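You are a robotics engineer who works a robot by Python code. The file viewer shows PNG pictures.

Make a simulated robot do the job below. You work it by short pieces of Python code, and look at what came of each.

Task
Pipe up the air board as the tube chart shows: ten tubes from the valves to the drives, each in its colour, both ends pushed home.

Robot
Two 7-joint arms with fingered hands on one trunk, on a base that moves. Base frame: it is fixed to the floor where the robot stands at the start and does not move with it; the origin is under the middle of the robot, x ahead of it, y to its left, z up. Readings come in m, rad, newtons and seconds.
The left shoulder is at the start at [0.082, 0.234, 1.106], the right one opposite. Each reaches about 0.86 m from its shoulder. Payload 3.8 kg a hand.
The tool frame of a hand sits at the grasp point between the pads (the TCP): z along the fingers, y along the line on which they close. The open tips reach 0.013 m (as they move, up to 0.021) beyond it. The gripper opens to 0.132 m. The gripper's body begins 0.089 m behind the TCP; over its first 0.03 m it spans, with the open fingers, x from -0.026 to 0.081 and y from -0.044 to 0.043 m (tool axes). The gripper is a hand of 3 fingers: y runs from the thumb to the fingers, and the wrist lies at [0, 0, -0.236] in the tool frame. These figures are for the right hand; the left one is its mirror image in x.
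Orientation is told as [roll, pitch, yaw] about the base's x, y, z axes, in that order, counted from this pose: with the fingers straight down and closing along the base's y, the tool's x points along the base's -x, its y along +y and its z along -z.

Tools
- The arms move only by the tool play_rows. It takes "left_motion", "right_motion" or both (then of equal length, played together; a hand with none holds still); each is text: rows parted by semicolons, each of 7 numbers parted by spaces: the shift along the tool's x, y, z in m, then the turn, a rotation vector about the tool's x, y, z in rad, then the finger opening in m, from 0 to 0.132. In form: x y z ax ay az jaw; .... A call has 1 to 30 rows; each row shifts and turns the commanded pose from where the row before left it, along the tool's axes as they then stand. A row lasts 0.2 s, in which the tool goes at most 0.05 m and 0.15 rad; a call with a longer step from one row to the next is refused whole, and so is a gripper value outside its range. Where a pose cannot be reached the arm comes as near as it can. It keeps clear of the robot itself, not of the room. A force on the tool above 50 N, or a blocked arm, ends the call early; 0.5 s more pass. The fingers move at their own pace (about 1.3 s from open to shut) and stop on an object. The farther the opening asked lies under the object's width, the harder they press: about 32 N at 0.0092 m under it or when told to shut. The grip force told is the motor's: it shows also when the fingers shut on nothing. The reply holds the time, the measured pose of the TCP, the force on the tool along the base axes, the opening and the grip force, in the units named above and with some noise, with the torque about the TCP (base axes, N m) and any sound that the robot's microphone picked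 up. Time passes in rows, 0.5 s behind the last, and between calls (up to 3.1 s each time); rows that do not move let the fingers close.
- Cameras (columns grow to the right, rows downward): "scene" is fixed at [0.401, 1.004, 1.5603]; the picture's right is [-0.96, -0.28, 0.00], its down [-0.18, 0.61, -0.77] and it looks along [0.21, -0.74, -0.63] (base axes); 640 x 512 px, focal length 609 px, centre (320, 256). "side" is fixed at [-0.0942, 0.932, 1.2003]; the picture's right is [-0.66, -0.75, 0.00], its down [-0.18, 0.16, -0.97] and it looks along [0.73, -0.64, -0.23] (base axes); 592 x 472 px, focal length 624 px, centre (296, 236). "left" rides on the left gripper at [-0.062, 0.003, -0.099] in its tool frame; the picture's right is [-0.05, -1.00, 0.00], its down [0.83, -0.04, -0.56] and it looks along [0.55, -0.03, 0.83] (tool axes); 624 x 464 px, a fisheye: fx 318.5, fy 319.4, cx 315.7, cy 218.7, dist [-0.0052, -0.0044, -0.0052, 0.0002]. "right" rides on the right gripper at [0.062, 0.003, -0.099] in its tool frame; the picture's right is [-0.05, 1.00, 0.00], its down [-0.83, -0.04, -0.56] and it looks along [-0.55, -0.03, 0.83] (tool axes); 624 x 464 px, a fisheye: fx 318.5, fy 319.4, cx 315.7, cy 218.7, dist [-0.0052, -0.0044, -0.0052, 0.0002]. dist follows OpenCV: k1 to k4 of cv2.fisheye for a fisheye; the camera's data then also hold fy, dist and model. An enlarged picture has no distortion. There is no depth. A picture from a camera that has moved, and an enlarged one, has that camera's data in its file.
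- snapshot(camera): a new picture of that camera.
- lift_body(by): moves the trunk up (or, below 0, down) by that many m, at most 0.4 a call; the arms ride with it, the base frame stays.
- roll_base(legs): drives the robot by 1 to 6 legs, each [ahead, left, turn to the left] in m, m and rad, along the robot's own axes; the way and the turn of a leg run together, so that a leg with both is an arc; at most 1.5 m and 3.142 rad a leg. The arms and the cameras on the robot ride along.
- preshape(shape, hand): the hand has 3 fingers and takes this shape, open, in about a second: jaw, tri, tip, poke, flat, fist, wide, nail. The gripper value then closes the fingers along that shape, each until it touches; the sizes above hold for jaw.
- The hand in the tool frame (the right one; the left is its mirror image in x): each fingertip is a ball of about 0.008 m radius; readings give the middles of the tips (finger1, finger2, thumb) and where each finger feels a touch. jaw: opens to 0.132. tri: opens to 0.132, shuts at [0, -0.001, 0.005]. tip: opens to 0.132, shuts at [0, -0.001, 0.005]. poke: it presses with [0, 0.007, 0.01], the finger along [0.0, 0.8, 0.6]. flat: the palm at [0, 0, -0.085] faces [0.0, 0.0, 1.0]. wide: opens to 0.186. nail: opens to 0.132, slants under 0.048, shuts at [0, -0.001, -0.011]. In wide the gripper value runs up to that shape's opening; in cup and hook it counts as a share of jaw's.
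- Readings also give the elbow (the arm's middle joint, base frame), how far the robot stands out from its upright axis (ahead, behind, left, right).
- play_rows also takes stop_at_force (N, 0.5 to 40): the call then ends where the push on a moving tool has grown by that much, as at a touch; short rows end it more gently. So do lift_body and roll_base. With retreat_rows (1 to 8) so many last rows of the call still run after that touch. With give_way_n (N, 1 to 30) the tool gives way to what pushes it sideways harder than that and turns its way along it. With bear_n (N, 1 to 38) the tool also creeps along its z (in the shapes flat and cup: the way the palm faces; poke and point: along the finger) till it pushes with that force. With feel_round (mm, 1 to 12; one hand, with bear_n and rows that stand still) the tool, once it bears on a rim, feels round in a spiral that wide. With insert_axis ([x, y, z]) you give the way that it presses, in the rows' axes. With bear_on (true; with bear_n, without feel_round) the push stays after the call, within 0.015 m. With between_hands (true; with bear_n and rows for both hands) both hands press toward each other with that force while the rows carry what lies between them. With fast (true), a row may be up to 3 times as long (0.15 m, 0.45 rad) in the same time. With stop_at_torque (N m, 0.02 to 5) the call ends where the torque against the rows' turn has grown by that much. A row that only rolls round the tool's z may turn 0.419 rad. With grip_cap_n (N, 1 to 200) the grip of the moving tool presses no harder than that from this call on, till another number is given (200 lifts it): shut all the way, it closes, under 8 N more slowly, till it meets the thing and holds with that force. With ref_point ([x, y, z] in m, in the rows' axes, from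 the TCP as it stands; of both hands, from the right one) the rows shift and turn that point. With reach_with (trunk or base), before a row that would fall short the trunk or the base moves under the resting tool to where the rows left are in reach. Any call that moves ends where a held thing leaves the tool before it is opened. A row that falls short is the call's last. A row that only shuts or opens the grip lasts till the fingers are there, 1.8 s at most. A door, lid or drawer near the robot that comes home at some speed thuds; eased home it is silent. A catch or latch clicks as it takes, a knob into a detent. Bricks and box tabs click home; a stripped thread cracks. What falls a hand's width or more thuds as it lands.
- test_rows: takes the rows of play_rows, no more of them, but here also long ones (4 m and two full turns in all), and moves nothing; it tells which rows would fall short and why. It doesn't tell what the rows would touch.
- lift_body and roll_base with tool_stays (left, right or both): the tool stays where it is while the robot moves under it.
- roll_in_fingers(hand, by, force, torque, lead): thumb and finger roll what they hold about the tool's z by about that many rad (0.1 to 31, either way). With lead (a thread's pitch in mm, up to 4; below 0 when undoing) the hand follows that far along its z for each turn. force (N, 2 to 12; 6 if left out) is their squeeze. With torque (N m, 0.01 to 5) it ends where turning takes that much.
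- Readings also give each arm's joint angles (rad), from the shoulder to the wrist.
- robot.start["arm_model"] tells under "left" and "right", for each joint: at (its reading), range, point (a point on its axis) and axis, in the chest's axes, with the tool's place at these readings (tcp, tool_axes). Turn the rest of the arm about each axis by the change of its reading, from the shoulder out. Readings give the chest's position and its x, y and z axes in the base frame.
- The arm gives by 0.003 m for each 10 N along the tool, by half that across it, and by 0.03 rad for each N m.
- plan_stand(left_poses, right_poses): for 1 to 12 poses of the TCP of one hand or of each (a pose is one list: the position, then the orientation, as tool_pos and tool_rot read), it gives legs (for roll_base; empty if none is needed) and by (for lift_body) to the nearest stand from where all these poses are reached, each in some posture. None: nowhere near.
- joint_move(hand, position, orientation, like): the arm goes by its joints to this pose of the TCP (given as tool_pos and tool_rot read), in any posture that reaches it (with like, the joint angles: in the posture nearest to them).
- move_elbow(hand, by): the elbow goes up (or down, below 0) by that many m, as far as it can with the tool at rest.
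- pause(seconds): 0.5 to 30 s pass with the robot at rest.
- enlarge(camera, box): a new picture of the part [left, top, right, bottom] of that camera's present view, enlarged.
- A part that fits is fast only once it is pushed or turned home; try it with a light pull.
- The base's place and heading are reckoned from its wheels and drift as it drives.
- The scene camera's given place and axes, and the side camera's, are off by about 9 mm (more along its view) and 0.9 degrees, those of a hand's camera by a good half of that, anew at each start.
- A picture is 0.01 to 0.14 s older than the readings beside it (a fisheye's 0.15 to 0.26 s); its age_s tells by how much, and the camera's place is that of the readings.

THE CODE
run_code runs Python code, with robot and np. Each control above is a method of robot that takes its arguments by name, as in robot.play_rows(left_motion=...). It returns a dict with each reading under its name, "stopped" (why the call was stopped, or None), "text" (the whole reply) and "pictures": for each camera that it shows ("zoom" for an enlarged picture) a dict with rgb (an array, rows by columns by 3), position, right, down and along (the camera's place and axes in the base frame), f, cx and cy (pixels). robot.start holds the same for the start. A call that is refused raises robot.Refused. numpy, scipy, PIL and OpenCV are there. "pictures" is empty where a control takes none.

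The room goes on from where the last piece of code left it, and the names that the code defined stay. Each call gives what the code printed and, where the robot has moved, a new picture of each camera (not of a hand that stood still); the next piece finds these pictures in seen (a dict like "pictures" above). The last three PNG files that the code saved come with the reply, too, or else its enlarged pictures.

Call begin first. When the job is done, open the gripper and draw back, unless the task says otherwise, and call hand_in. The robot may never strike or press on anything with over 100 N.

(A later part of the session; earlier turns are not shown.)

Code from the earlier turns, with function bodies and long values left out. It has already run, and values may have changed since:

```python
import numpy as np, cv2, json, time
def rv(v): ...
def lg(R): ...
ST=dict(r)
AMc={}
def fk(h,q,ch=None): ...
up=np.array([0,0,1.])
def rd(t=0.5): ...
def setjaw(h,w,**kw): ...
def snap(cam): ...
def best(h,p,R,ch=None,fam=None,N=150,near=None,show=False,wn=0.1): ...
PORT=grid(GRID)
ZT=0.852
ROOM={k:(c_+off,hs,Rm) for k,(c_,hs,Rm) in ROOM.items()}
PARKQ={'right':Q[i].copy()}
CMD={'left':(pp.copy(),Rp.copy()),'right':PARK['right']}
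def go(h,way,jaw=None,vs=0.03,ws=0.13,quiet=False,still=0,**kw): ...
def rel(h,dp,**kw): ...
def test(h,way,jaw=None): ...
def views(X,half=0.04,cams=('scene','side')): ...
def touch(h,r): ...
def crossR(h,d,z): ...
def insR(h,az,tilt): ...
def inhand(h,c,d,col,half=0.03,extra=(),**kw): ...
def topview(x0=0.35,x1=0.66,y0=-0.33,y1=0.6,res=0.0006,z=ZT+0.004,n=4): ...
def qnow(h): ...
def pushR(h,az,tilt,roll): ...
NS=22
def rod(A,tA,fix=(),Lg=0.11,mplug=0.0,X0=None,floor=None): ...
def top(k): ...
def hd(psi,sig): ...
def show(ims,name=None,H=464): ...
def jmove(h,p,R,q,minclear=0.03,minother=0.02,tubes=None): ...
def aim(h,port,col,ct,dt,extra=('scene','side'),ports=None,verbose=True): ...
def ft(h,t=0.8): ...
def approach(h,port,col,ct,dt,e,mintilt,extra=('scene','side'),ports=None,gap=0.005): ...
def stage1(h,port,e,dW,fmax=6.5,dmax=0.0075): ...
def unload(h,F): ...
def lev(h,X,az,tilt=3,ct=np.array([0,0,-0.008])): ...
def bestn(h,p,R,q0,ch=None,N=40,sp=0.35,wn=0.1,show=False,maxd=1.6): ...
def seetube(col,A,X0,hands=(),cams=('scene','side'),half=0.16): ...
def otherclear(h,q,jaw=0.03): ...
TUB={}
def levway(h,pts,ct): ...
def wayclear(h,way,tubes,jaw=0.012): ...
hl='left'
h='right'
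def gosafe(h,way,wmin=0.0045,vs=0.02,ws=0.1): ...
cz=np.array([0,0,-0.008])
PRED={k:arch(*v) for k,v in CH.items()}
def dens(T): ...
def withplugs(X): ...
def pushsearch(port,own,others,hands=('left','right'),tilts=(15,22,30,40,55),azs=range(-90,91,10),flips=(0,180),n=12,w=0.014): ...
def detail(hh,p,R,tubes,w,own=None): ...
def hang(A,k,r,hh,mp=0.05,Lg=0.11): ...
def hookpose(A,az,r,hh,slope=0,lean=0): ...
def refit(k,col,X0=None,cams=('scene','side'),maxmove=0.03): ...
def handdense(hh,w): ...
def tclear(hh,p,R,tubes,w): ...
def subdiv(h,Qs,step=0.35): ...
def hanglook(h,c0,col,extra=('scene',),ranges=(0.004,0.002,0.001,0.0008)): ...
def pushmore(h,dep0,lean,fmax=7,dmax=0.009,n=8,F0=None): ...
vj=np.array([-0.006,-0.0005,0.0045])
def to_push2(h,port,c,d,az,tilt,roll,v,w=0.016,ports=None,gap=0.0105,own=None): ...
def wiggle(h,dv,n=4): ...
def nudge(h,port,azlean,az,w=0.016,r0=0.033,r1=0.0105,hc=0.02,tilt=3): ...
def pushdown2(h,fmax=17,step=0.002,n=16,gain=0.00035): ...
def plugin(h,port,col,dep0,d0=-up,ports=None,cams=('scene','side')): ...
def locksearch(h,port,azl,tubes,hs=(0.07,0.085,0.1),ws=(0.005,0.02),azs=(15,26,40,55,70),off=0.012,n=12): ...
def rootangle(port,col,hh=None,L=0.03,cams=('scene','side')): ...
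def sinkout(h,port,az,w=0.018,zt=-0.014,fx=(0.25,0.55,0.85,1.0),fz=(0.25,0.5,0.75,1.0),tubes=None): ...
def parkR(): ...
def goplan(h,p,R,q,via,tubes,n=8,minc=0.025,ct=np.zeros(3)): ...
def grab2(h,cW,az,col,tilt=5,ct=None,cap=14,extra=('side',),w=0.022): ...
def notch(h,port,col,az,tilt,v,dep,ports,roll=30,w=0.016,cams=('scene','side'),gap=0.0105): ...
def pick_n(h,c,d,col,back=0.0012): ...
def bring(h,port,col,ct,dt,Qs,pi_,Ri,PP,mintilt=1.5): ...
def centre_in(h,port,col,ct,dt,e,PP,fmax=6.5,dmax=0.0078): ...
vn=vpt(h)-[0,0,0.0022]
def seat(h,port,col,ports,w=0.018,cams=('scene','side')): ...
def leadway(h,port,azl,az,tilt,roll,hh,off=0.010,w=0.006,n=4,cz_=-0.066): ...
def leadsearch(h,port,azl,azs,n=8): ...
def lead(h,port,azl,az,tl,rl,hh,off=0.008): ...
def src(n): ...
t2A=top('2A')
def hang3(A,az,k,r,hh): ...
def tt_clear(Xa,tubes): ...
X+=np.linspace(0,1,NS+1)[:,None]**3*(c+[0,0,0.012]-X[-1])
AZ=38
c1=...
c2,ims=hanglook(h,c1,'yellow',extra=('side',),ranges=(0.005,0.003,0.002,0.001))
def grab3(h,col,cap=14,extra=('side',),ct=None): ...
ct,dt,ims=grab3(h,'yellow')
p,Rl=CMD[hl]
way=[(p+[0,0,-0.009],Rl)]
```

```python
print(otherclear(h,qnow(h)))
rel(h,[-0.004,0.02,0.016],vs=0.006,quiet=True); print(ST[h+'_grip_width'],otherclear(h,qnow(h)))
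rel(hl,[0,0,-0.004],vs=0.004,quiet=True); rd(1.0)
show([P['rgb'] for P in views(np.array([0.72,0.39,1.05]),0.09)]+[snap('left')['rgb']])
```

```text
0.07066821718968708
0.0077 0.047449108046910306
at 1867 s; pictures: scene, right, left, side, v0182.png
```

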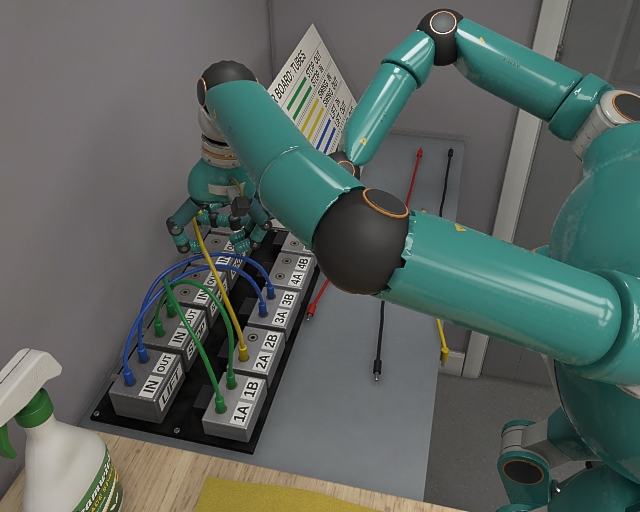

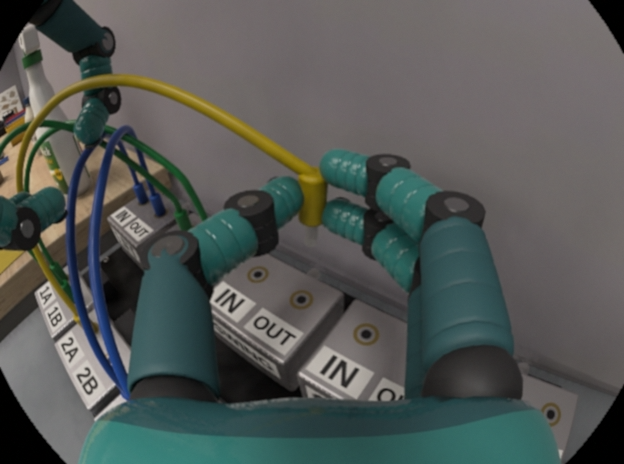

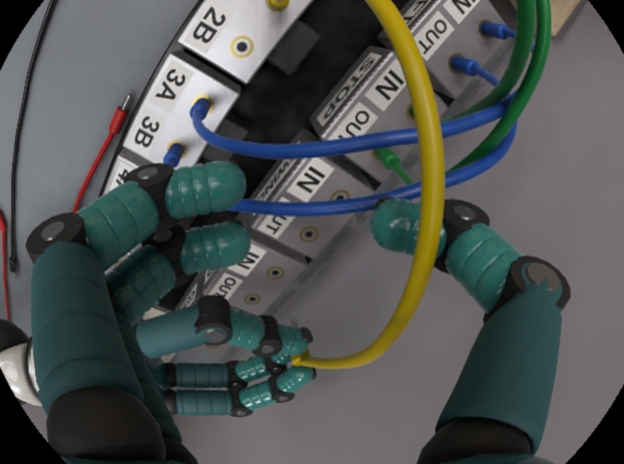

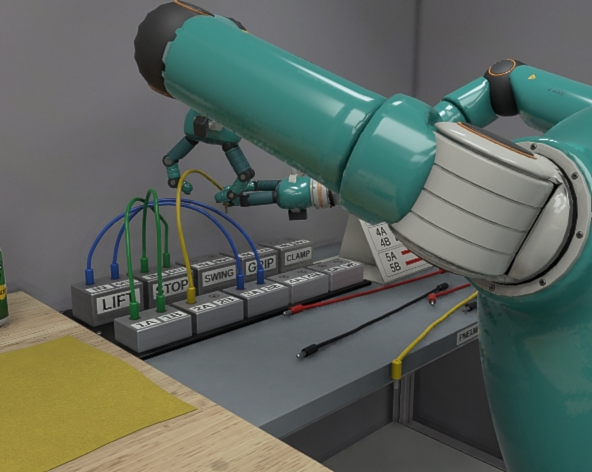

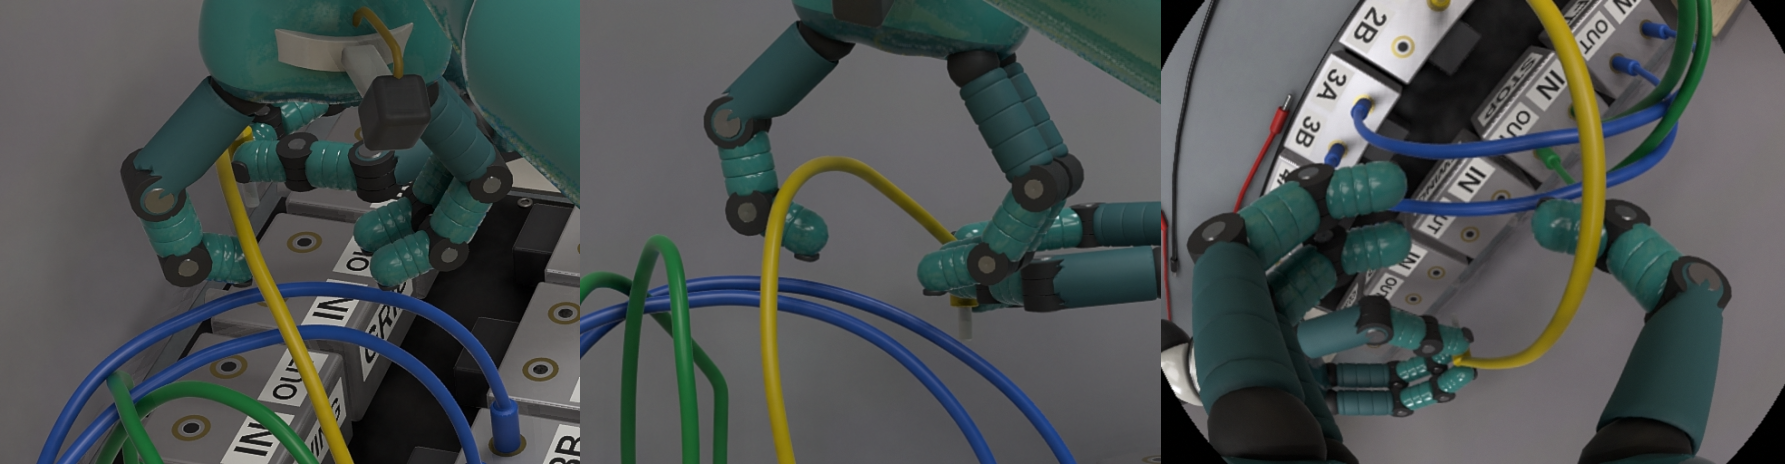

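```python
cP=CMD[h][0]+CMD[h][1]@ct
X0=rod(t2A,up,[(NS,cP+[0,0,0.012],None)],Lg=0.11,X0=X)
X,ims=seetube('yellow',t2A,X0,half=0.12)
p,Rl=CMD[hl]; Xt=(X-p)@Rl; i=np.abs(Xt[:,0]).argmin(); print(np.round(Xt[i-2:i+3]*1e3,1))
p1=p+Rl[:,1]*Xt[i,1]-Rl[:,2]*0.002
way=[(p1,Rl),(p1-Rl[:,2]*0.05,Rl)]
wayclear(hl,way,[X]+list(TUB.values()),jaw=0.04); show(ims)
```

```text
[[-29.  -27.7 -32.9]
 [-14.2 -29.  -36.7]
 [  1.1 -29.1 -38.7]
 [ 16.3 -27.8 -38.8]
 [ 31.2 -24.9 -36.6]]
room 0.076 tubes [0.016 0.038 0.015 0.008 0.044]
room 0.076 tubes [0.017 0.038 0.015 0.013 0.045]
at 1867 s; pictures: v0183.png
```

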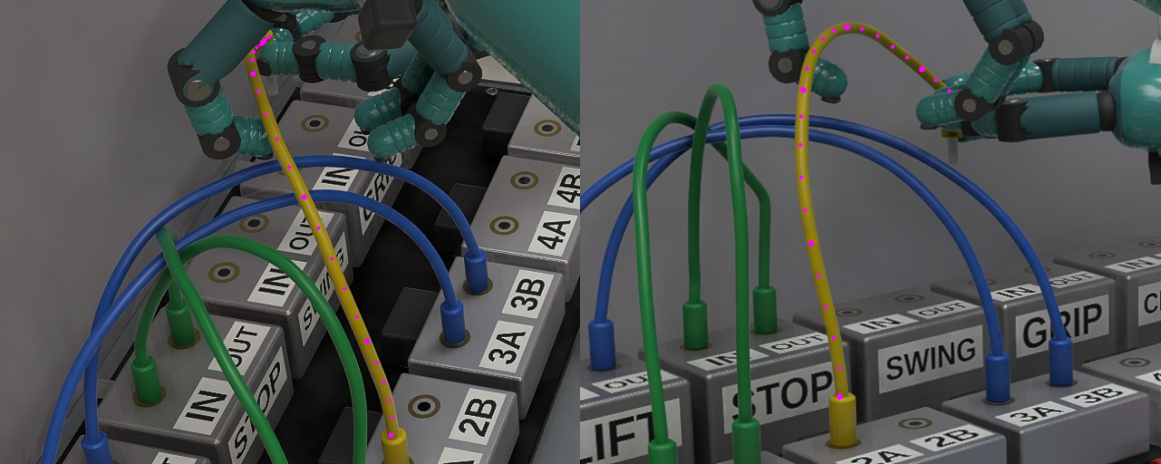

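```python
go(hl,way,vs=0.01,quiet=True); print(ft(hl)[0],ST[h+'_grip_width'])
go(hl,(way[-1][0]-Rl[:,2]*0.04+[-0.02,0.02,0],Rl),vs=0.025,quiet=True)
t,R_,_,_=fk(hl,PARKQ[hl]); r=jmove(hl,t,R_,PARKQ[hl],tubes=list(TUB.values())+[X])
PS=PORT['SWING_IN']; AZ=46
way=levway(h,[([0.789,0.325,0.995],43,5),([0.792,0.35,0.975],46,5),(PS+[0,0,0.045],AZ,5)],ct)
TT=list(TUB.values()); wayclear(h,way,TT,jaw=0.008); tt=test(h,way); print(tt[:300])
if 'every row' in tt and r is not None:
    ok=gosafe(h,way,wmin=0.004,vs=0.008,ws=0.06); rd(); print(ft(h)[0])
    PP=['SWING_IN','SWING_OUT','GRIP_IN','GRIP_OUT']
    ct,dt,e,dW,im2=aim(h,'SWING_IN','yellow',ct,dt,ports=PP); show(im2)
```

```text
[ 0.08  0.13 -0.07] 0.0077
jmove left 0.099 bottle 0.129 stopped None [2.278, 1.67, -0.857, 1.55, 1.585, -1.618, -1.201] err [-0.5 -1.2  1. ]
room 0.055 tubes [0.083 0.057 0.031 0.123]
room 0.042 tubes [0.055 0.042 0.022 0.097]
room 0.024 tubes [0.035 0.036 0.013 0.075]
every row is in reach
7.7 7.7 7.7 
[-0.02 -0.13 -0.15]
locate [('SWING_IN', 0.93), ('SWING_OUT', 0.93), ('GRIP_OUT', 0.71)] dp [-0.1  0.   1.2] dr [-0.05 -0.    0.03] res 0.03
ct [-2.8  0.   5.9] dt [-0.994 -0.094  0.047] tip-port [-2.1  1.4 21.1] d [-0.095  0.037 -0.995] inl 76
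at 1878 s; pictures: scene, right, left, side, v0184.png
```

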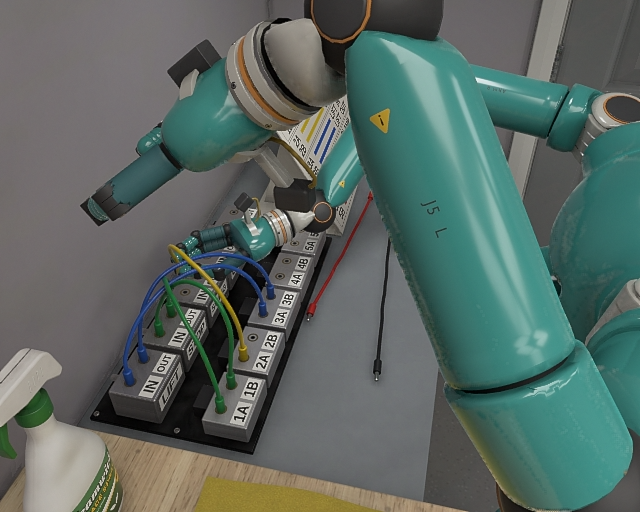

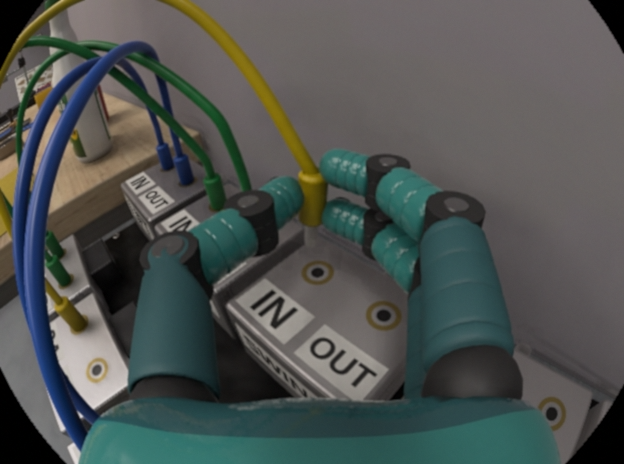

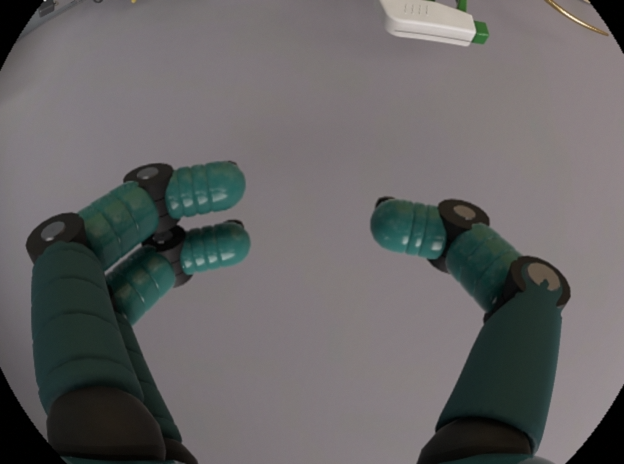

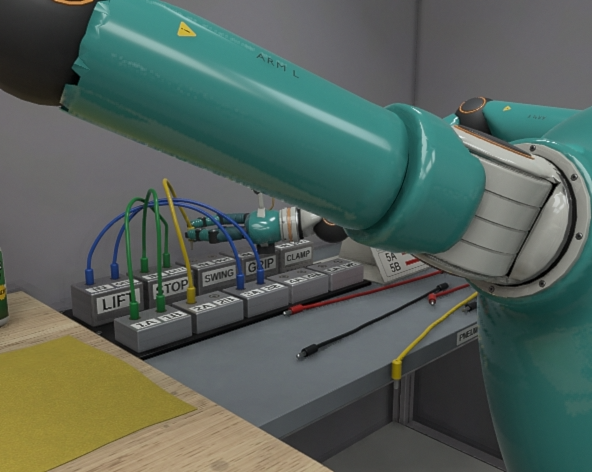

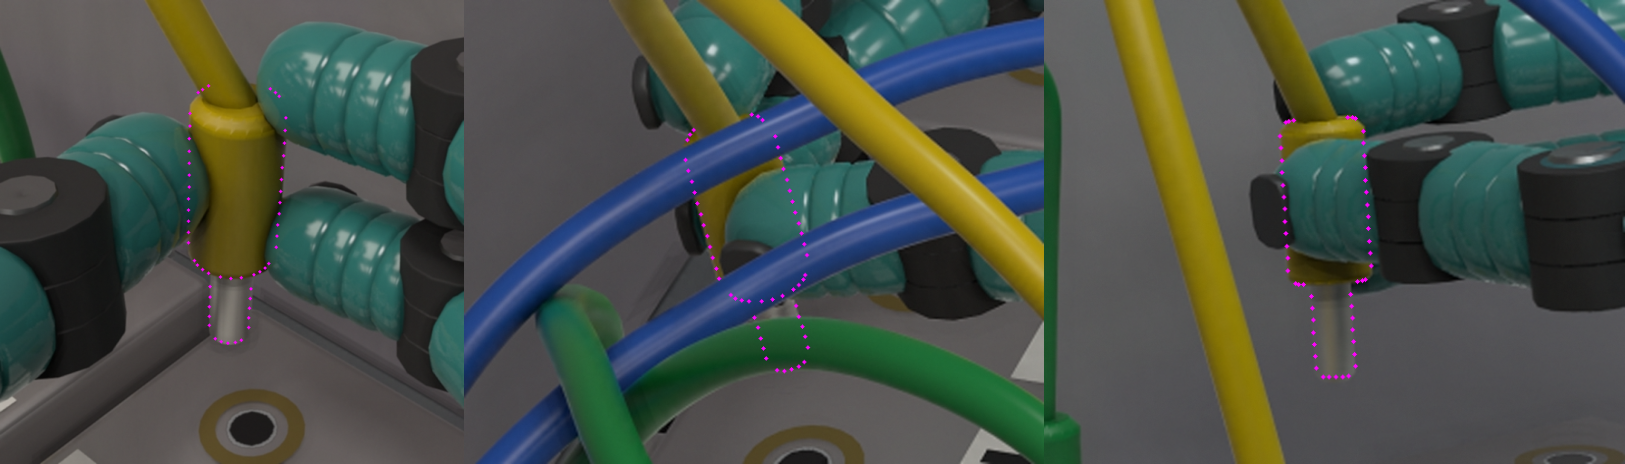

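```python
ct,dt,e,dW,ims,jump=approach(h,'SWING_IN','yellow',ct,dt,e,4.0,ports=PP)
if jump<0.0012 and np.linalg.norm(e[:2])<0.002:
    dep,F=stage1(h,'SWING_IN',e,dW,fmax=6.5,dmax=0.008)
    ct,dt,e,dW,im2=aim(h,'SWING_IN','yellow',ct,dt,ports=PP); ims=ims[:1]+im2
    r=rd(); print(touch(h,r))
show(ims)
```

```text
locate [('SWING_IN', 0.85), ('SWING_OUT', 0.92), ('GRIP_OUT', 0.85)] dp [-1.9 -0.   1.3] dr [ 0.07  0.01 -0.12] res 0.07
ct [-2.6 -0.   5.7] dt [-0.993 -0.113  0.042] tip-port [0.  0.3 4.7] d [-0.034 -0.008 -0.999] inl 85
in-hand tip change 0.6 mm
0.2/-0.0 F[-0.1, 0.5, 0.4] T0.02 w7.7
1.4/1.1 F[-0.1, 0.3, 0.5] T0.01 w7.7
2.6/1.8 F[-0.5, 0.4, 1.3] T0.03 w7.7
3.8/2.9 F[-0.4, 0.3, 1.5] T0.04 w7.7
5.0/3.1 F[-0.3, 0.2, 3.2] T0.01 w7.7
6.2/4.2 F[0.2, 0.0, 3.5] T0.07 w7.7
7.4/4.9 F[-0.3, 0.1, 4.3] T0.07 w7.7
8.6/6.9 F[-0.4, -0.5, 2.9] T0.04 w7.7
9.8/8.1 F[-0.3, -0.2, 2.9] T0.04 w7.7
locate [('GRIP_OUT', 0.91)] dp [-0.6 -1.2  0. ] dr [-0.01  0.   -0.02] res 0.01
ct [-1.3  0.2  5.7] dt [-0.994 -0.106  0.029] tip-port [ 0.7 -1.5 -8.3] d [-0.038 -0.022 -0.999] inl 52
[[0.0073, 0.0069, 0.0065], [-0.0111, 0.0047, 0.0058], [-0.001, -0.0058, 0.005]]
at 1890 s; pictures: scene, right, side, v0185.png
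```

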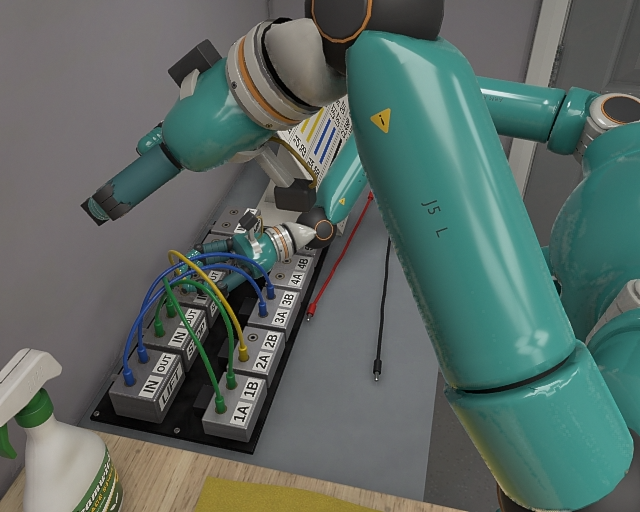

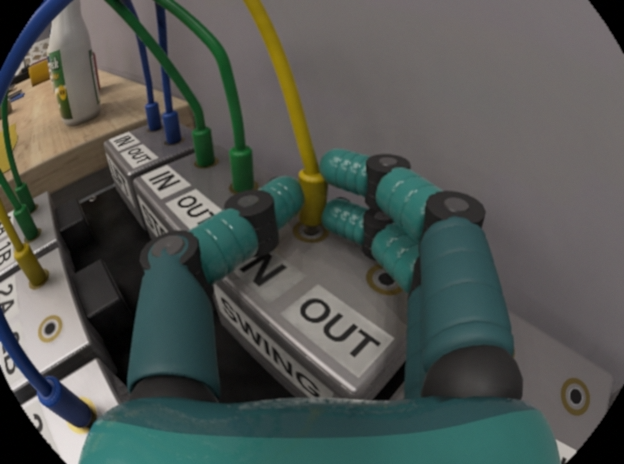

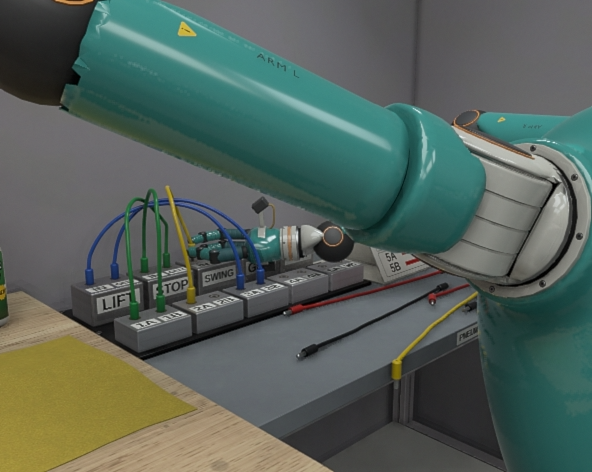

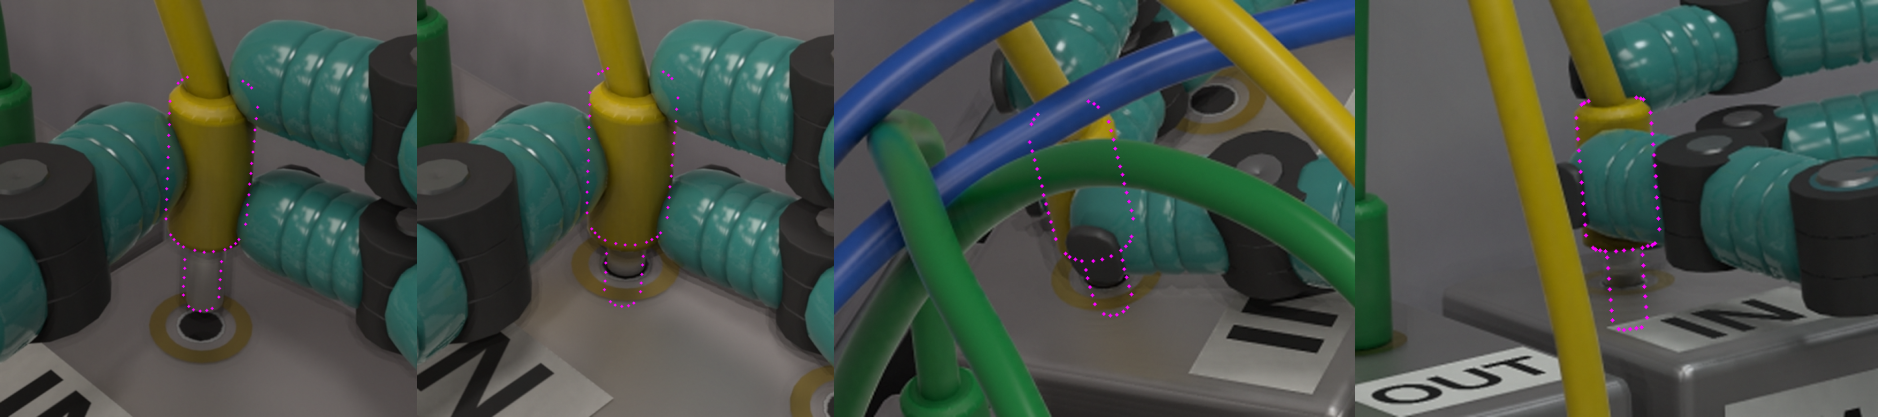

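```python
unload(h,F)
PN=['SWING_OUT','GRIP_IN','GRIP_OUT','2B']
ptop,ims=notch(h,'SWING_IN','yellow',AZ,10,vj,0.0083,PN); show(ims)
```

```text
F [ 0.18 -0.1   0.07]
SWING_IN depth 8.2 lean [ 1.8 -0.2] inl 105
notch error [-1.2  0.5 -1.5]
at 1896 s; pictures: scene, right, side, v0186.png
```

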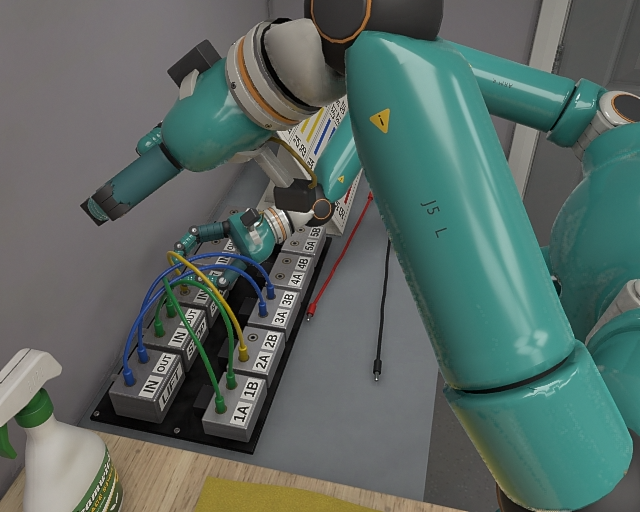

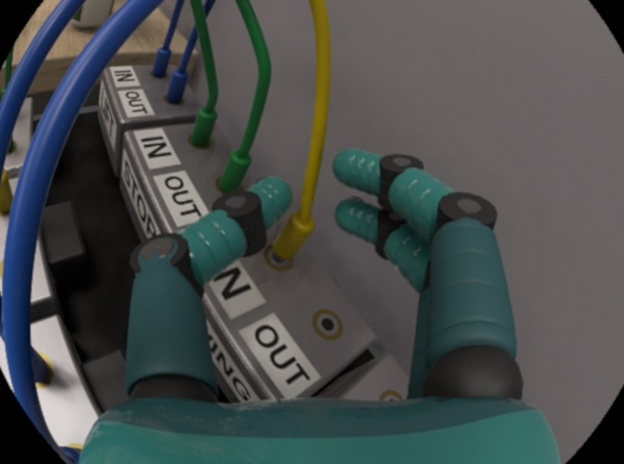

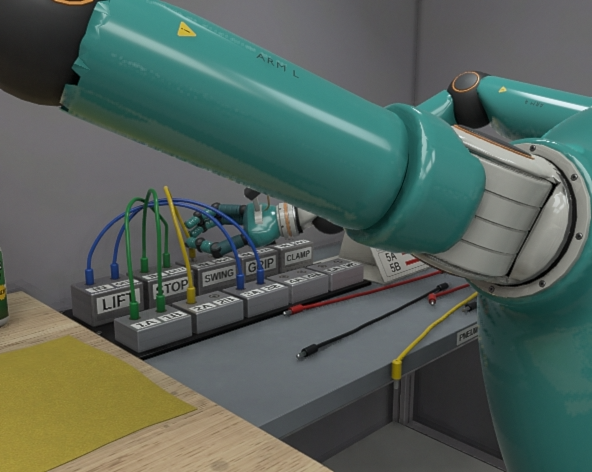

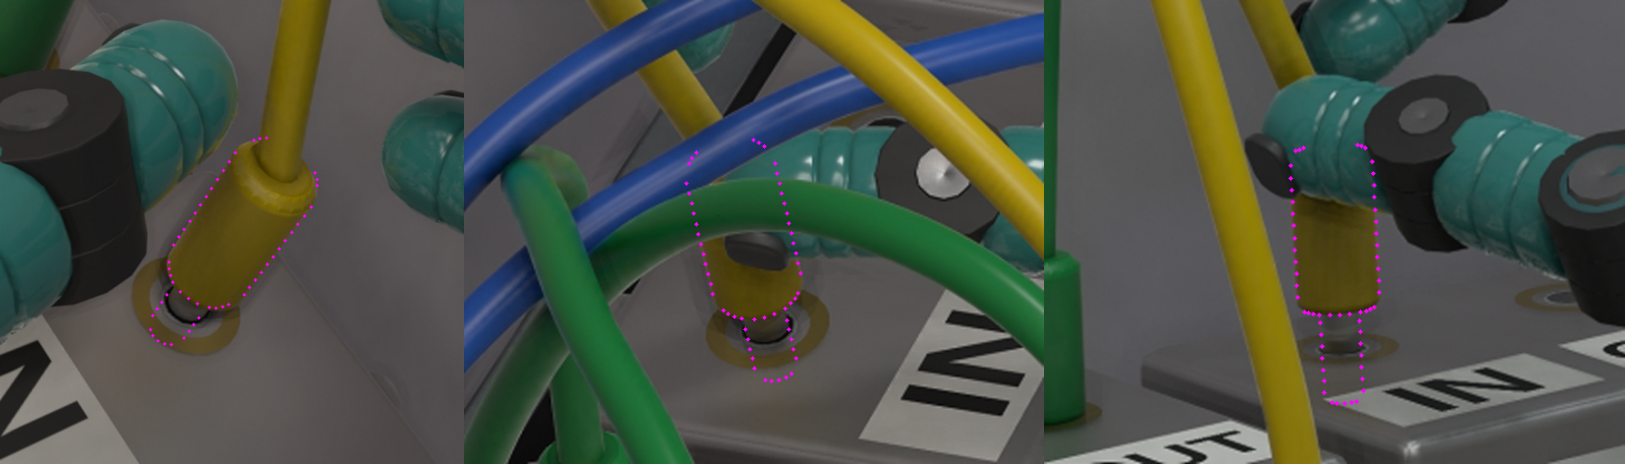

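```python
sn=seat(h,'SWING_IN','yellow',PN); print(sn)
```

```text
-0.1mm F[-0.6, 0.1, 0.6] w0.3 
-0.4mm F[-1.2, -0.1, 3.2] w0.3 
1.3mm F[-1.9, -0.3, 5.1] w0.3 
1.8mm F[-1.8, -0.2, 6.9] w0.3 
1.5mm F[-1.5, -0.1, 8.1] w0.3 
2.0mm F[-1.9, -0.6, 9.8] w0.3 
2.7mm F[-2.0, -0.7, 11.4] w0.3 
3.0mm F[-1.6, -0.5, 12.9] w0.3 
4.5mm F[-1.4, -0.1, 13.8] w0.3 
5.6mm F[-1.2, -0.5, 16.1] w0.3 
7.0mm F[-2.1, -0.6, 16.6] w0.3 
7.5mm F[-2.2, 0.0, 18.7] w0.3 
7.1mm F[-1.5, 0.5, 18.0] w0.3 
7.1mm F[-1.7, 0.9, 18.3] w0.3 
7.2mm F[-1.2, 0.4, 18.7] w0.3 
10.6mm F[-0.4, 0.7, 13.6] w0.3 ['heard: snap'] 
lat [-5.3 -0.5  0. ]
right at [0.7861 0.3677 0.947 ] cmd-meas [-2.4 -0.9 -4.6] 0.3deg F [-0.3, 0.7, 5.4] w 0.0003 g 14.5 q [ 2.23  0.64 -2.17  1.52 -0.64 -0.62 -2.46]
SWING_IN depth 15.8 lean [ 1.4 -2.1] inl 67
True
at 1916 s; pictures: scene, right, side, v0187.png
```

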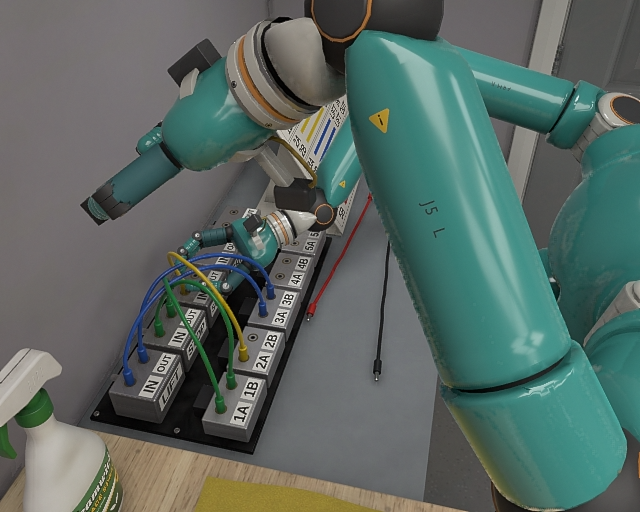

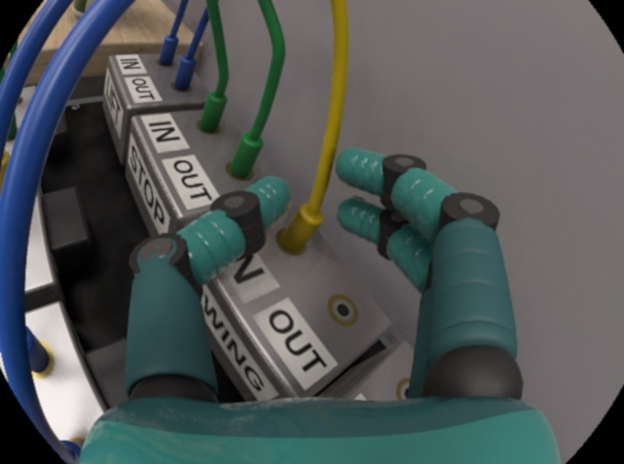

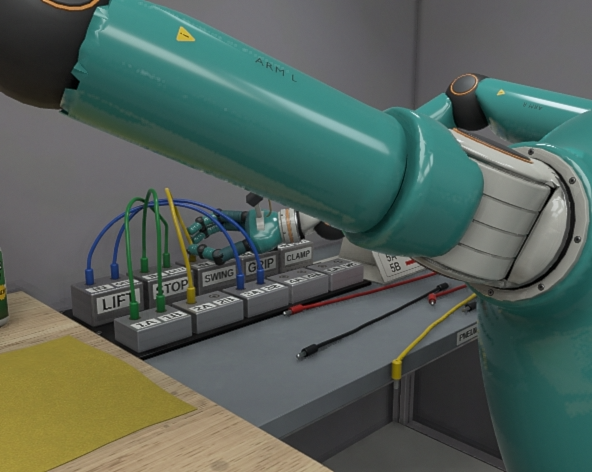

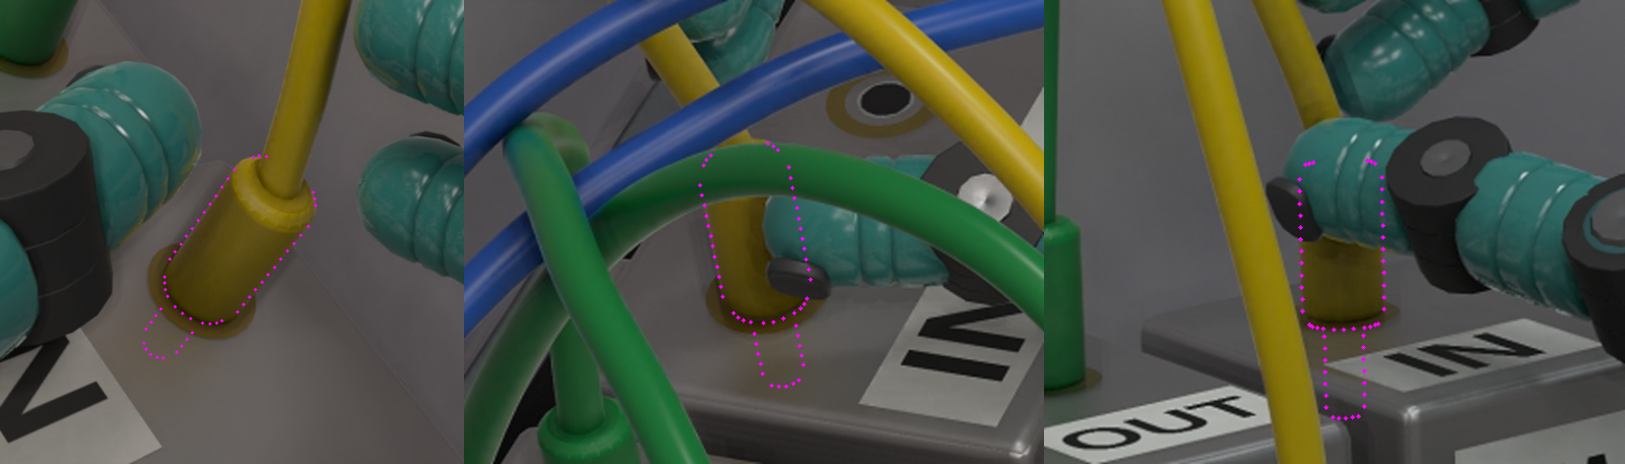

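```python
v=np.array([0,0,0.005]); PS=PORT['SWING_IN']
p,R=CMD[h]; p1,R1=lev(h,PS+[0,0,0.036]-0.012*hd(AZ,0),AZ,8,v); wv=lg(R1@R.T); a=p+R@v; b=p1+R1@v
way=[((a+(b-a)*f)-(rv(wv*f)@R)@v,rv(wv*f)@R) for f in (0.5,1)]+levway(h,[(PS+[0,0,0.04]-0.035*hd(AZ,0),AZ,8),([0.765,0.30,0.985],38,10),([0.72,0.25,1.03],25,15)],v)
wayclear(h,way,TT,jaw=0.018); tt=test(h,way); print(tt[:200])
if 'every row' in tt:
  for P in way:
    go(h,P,vs=0.012,ws=0.08,quiet=True); F,T=ft(h); print(F)
    if np.linalg.norm(F)>1.0: break
X0=PRED['y_1'].copy(); ims=refit('y_1','yellow',X0,maxmove=0.05)
print(np.round(TUB['y_1'][::2],3)); show(ims+[P['rgb'] for P in views(PS+[0,0,0.03],0.05)])
```

```text
room 0.006 tubes [0.034 0.035 0.009 0.072]
room 0.014 tubes [0.038 0.034 0.012 0.076]
room 0.014 tubes [0.042 0.028 0.007 0.081]
room 0.018 tubes [0.062 0.028 0.007 0.101]
room 0.051 tubes [0.103 0.06  0.028 0.144]
every row is in reach
right at [0.7841 0.3637 0.9481] cmd-meas [-1.7 -2.2 -1.6] 0.3deg F [0.4, 0.4, -0.1] w 0.0192 g 0.0 q [ 2.16  0.69 -2.06  1.54 -0.65 -0.58 -2.31]
[ 0.22 -0.35  0.35]
[ 0.25 -0.18  0.  ]
[-0.02  0.02 -0.17]
[-0.3   0.11  0.15]
[-0.04  0.02 -0.06]
y_1 moved 34.4
[[0.66  0.457 0.916]
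 [0.659 0.462 0.946]
 [0.661 0.467 0.977]
 [0.671 0.469 1.006]
 [0.689 0.465 1.031]
 [0.715 0.455 1.046]
 [0.742 0.441 1.049]
 [0.766 0.425 1.039]
 [0.783 0.409 1.018]
 [0.791 0.393 0.992]
 [0.794 0.379 0.964]
 [0.793 0.368 0.935]]
at 1927 s; pictures: scene, right, side, v0188.png
```

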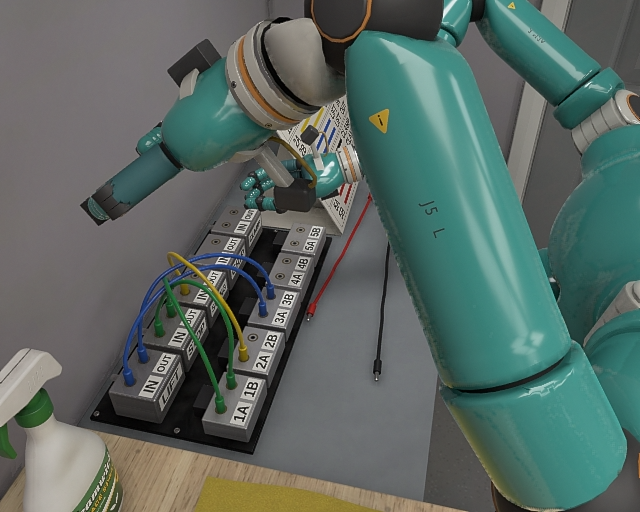

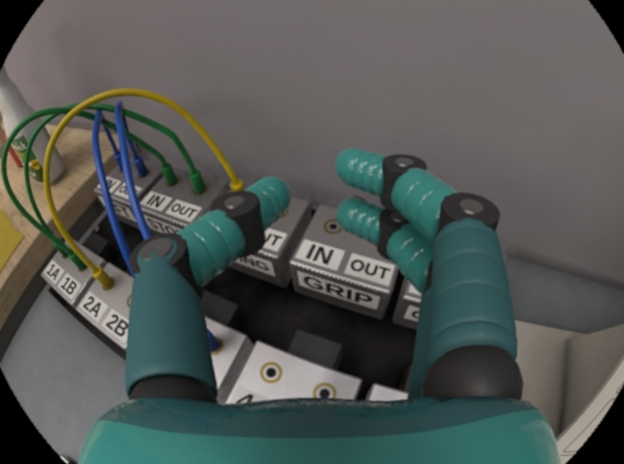

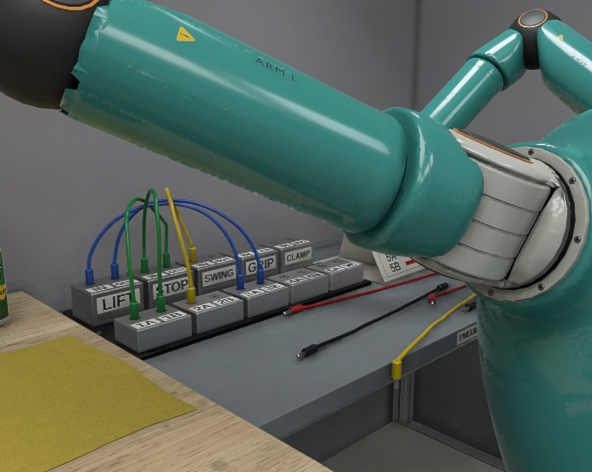

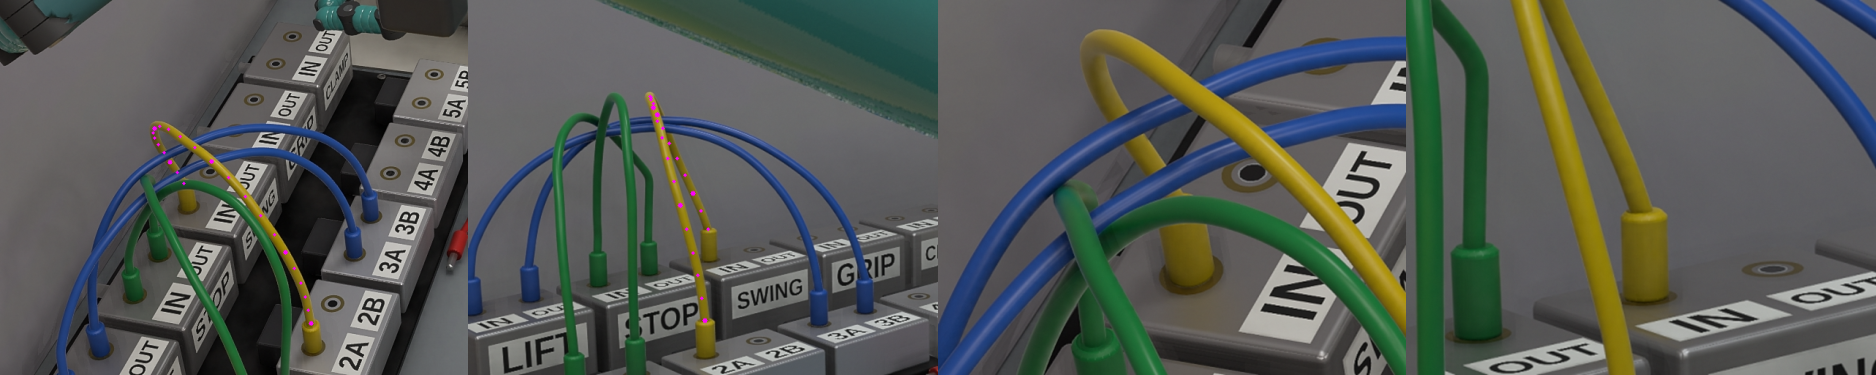

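```python
print(np.round(AMc[h]['lo'],2),np.round(AMc[h]['hi'],2))
for az in (22,26,30,34,38):
    Pi=lev(h,PORT['SWING_OUT']+[0,0,0.018],az,3,cz); R=pushR(h,az,20,30)
    print(az,'ins',detail(h,*Pi,TUB,0.008)); print('    push',detail(h,top('SWING_OUT')+[0,0,0.008]-R@vn,R,TUB,0.016))
Pi=lev(h,PORT['SWING_OUT']+[0,0,0.018],30,3,cz)
for fam in (-1,1):
    print('fam',fam); best(h,*Pi,fam=fam,show=True)
    for xy in ((0.46,-0.02),(0.54,0.1),(0.54,0.25)):
        for ang in (-90,-120,-150,180):
            print(xy,ang,end=' '); best(h,np.array([xy[0],xy[1],ZT-0.003]),crossR(h,hd(ang,0),-up),fam=fam,show=True)
```

```text
[-1.15 -0.4  -2.57  0.03 -2.86 -2.01 -3.  ] [2.97 2.57 2.57 2.51 2.86 2.01 3.  ]
22 ins g_a Tmid 57 | b_a p4 36 | b_b p4 -1 | g_b Tmid 96 | y_1 Tmid 8 | valves box -8
    push g_a Tmid 55 | b_a p4 38 | b_b p4 5 | g_b Tmid 94 | y_1 Tmid 5 | drives Tmid 9
26 ins g_a Tmid 58 | b_a p4 43 | b_b p4 6 | g_b Tmid 98 | y_1 Tmid 10 | valves box -8
    push g_a Tmid 56 | b_a p4 45 | b_b p4 11 | g_b Tmid 96 | y_1 Tmid 7 | drives Tmid 9
30 ins g_a Tmid 60 | b_a p4 51 | b_b p4 13 | g_b Tmid 99 | y_1 Tmid 12 | valves box -8
    push g_a Tmid 58 | b_a p4 52 | b_b p4 17 | g_b Tmid 97 | y_1 Ttip 9 | drives Tmid 9
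34 ins g_a Tmid 61 | b_a Tbase 56 | b_b p4 20 | g_b Tmid 101 | y_1 Ttip 13 | valves box -8
    push g_a Tmid 59 | b_a Tbase 57 | b_b p4 24 | g_b Tmid 99 | y_1 Ttip 8 | drives Tmid 9
38 ins g_a Tmid 63 | b_a Tbase 60 | b_b p4 28 | g_b Tmid 102 | y_1 Ttip 13 | valves box -8
    push g_a Ttip 60 | b_a Tbase 61 | b_b p4 30 | g_b Tmid 100 | y_1 Ttip 7 | drives Tmid 9
fam -1
right [ 2.    0.66 -1.92  1.56 -0.4  -0.89 -2.38] marg 0.63 clear 0.015 elbow [ 0.5  -0.01  1.11]
(0.46, -0.02) -90 right [ 0.85  1.35 -0.28  2.34  1.49 -1.79  1.07] marg 0.18 clear 0.062 elbow [ 0.3  -0.26  1.02]
(0.46, -0.02) -120 right [ 0.87  1.39 -0.32  2.34  1.51 -1.75  1.6 ] marg 0.18 clear 0.059 elbow [ 0.29 -0.26  1.03]
(0.46, -0.02) -150 right [ 0.83  1.32 -0.26  2.34  1.48 -1.82  2.12] marg 0.18 clear 0.064 elbow [ 0.3  -0.26  1.01]
(0.46, -0.02) 180 right [ 0.83  1.32 -0.26  2.34  1.48 -1.82  2.64] marg 0.18 clear 0.064 elbow [ 0.3  -0.26  1.01]
(0.54, 0.1) -90 right [ 2.4   1.13 -2.11  2.06  1.82 -0.99  1.21] marg 0.45 clear 0.127 elbow [ 0.42 -0.13  1.24]
(0.54, 0.1) -120 right [ 2.37  1.15 -2.06  2.06  1.8  -1.02  1.74] marg 0.45 clear 0.127 elbow [ 0.42 -0.13  1.23]
(0.54, 0.1) -150 right [ 2.4   1.13 -2.11  2.06  1.82 -0.99  2.25] marg 0.45 clear 0.127 elbow [ 0.42 -0.13  1.24]
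(0.54, 0.1) 180 right [ 2.5   1.09 -2.24  2.06  1.89 -0.9   2.74] marg 0.26 clear 0.127 elbow [ 0.42 -0.11  1.26]
(0.54, 0.25) -90 right [ 2.18  0.77 -1.69  1.85  1.75 -1.22  1.48] marg 0.67 clear 0.159 elbow [ 0.49 -0.03  1.18]
(0.54, 0.25) -120 right [ 2.11  0.77 -1.6   1.85  1.71 -1.3   2.02] marg 0.67 clear 0.154 elbow [ 0.49 -0.03  1.16]
(0.54, 0.25) -150 right [ 2.42  0.7  -2.    1.84  1.96 -0.97  2.44] marg 0.54 clear 0.156 elbow [0.47 0.01 1.24]
(0.54, 0.25) 180 right [ 2.56  0.63 -2.18  1.84  2.13 -0.83  2.87] marg 0.13 clear 0.133 elbow [0.45 0.04 1.28]
fam 1
right [ 1.83  0.7  -1.67  1.56  2.72  0.82  0.54] marg 0.14 clear 0.015 elbow [ 0.49 -0.04  1.07]
(0.46, -0.02) -90 right [ 0.83  1.33 -0.26  2.34 -1.66  1.82 -2.07] marg 0.18 clear 0.064 elbow [ 0.3  -0.26  1.01]
(0.46, -0.02) -120 right [ 0.83  1.32 -0.25  2.34 -1.66  1.83 -1.55] marg 0.18 clear 0.064 elbow [ 0.3  -0.26  1.01]
(0.46, -0.02) -150 right [ 0.84  1.33 -0.26  2.34 -1.65  1.81 -1.02] marg 0.18 clear 0.063 elbow [ 0.3  -0.26  1.02]
(0.46, -0.02) 180 right [ 0.83  1.32 -0.25  2.34 -1.66  1.83 -0.5 ] marg 0.18 clear 0.064 elbow [ 0.3  -0.26  1.01]
(0.54, 0.1) -90 right [ 2.4   1.14 -2.1   2.06 -1.32  1.   -1.93] marg 0.45 clear 0.127 elbow [ 0.42 -0.13  1.24]
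(0.54, 0.1) -120 right [ 2.3   1.17 -1.97  2.06 -1.37  1.08 -1.39] marg 0.45 clear 0.127 elbow [ 0.42 -0.14  1.22]
(0.54, 0.1) -150 right [ 2.35  1.16 -2.04  2.06 -1.35  1.04 -0.88] marg 0.45 clear 0.127 elbow [ 0.42 -0.13  1.23]
(0.54, 0.1) 180 right [ 1.67  1.17 -1.16  2.06 -1.59  1.55 -0.3 ] marg 0.45 clear 0.127 elbow [ 0.42 -0.18  1.09]
(0.54, 0.25) -90 right [ 2.18  0.77 -1.69  1.85 -1.38  1.22 -1.66] marg 0.67 clear 0.160 elbow [ 0.49 -0.03  1.18]
(0.54, 0.25) -120 right [ 2.35  0.73 -1.91  1.84 -1.25  1.05 -1.19] marg 0.61 clear 0.166 elbow [ 0.48 -0.01  1.23]
(0.54, 0.25) -150 right [ 2.16  0.77 -1.66  1.85 -1.4   1.24 -0.61] marg 0.67 clear 0.158 elbow [ 0.49 -0.03  1.18]
(0.54, 0.25) 180 right [ 2.31  0.74 -1.86  1.84 -1.28  1.09 -0.13] marg 0.66 clear 0.168 elbow [ 0.48 -0.01  1.22]
at 1927 s; pictures: none, as the robot has not moved
```

```python
print(ROOM)
X=TUB['y_1']
RP2=(np.array([0.52,-0.30,1.13]),insR(h,-10,35))
q2=bestn(h,*RP2,qnow(h),wn=0.05,show=True,maxd=2.5,sp=0.6)
ok=goplan(h,*RP2,q2,[(0.60,0.2,1.07),(0.53,0.03,1.1),(0.51,-0.15,1.12)],list(TUB.values()),n=8)
if ok: show([topview()])
```

```text
{'table': (array([0.638, 0.124, 0.809]), array([0.245, 0.5  , 0.043]), array([[ 0.9991, -0.042 ,  0.    ],
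       [ 0.042 ,  0.9991,  0.    ],
       [ 0.    ,  0.    ,  1.    ]])), 'wall': (array([1.368, 0.324, 1.009]), array([0.5, 1.5, 1. ]), array([[ 0.9991, -0.042 ,  0.    ],
       [ 0.042 ,  0.9991,  0.    ],
       [ 0.    ,  0.    ,  1.    ]])), 'wall2': (array([ 0.588, -0.876,  1.009]), array([1. , 0.5, 1. ]), array([[ 0.9991, -0.042 ,  0.    ],
       [ 0.042 ,  0.9991,  0.    ],
       [ 0.    ,  0.    ,  1.    ]])), 'valves': (array([0.653, 0.346, 0.869]), array([0.032, 0.228, 0.024]), array([[ 0.9991, -0.042 ,  0.    ],
       [ 0.042 ,  0.9991,  0.    ],
       [ 0.    ,  0.    ,  1.    ]])), 'drives': (array([0.783, 0.354, 0.879]), array([0.035, 0.228, 0.035]), array([[ 0.9991, -0.042 ,  0.    ],
       [ 0.042 ,  0.9991,  0.    ],
       [ 0.    ,  0.    ,  1.    ]])), 'wood': (array([0.5133, 1.0203, 0.7   ]), array([0.34 , 0.4  , 0.201]), array([[ 0.9991, -0.042 ,  0.    ],
       [ 0.042 ,  0.9991,  0.    ],
       [ 0.    ,  0.    ,  1.    ]])), 'bottle': (array([0.748, 0.754, 1.039]), array([0.06, 0.07, 0.14]), array([[ 0.9991, -0.042 ,  0.    ],
       [ 0.042 ,  0.9991,  0.    ],
       [ 0.    ,  0.    ,  1.    ]])), 'chart': (array([ 0.7  , -0.131,  0.984]), array([0.012, 0.228, 0.155]), array([[ 0.8768, -0.042 ,  0.479 ],
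       [ 0.0368,  0.9991,  0.0201],
       [-0.4794,  0.    ,  0.8776]])), 'chartleg': (array([ 0.758, -0.131,  0.929]), array([0.05, 0.2 , 0.09]), array([[ 0.9991, -0.042 ,  0.    ],
       [ 0.042 ,  0.9991,  0.    ],
       [ 0.    ,  0.    ,  1.    ]]))}
[ 2.7   2.49 -1.66  2.05 -1.67  1.26 -1.29] marg 0.08 arm 0.058 all 0.030
clear 0.030 other 0.423 tubes 0.075
right at [ 0.5198 -0.3006  1.1303] cmd-meas [ 0.2  0.6 -0.3] 0.3deg F [-0.6, -0.6, 0.0] w 0.0192 g 0.1 q [ 2.25  2.5  -1.44  2.04 -1.49  1.02 -1.3 ]
at 1937 s; pictures: scene, right, side, v0189.png
```

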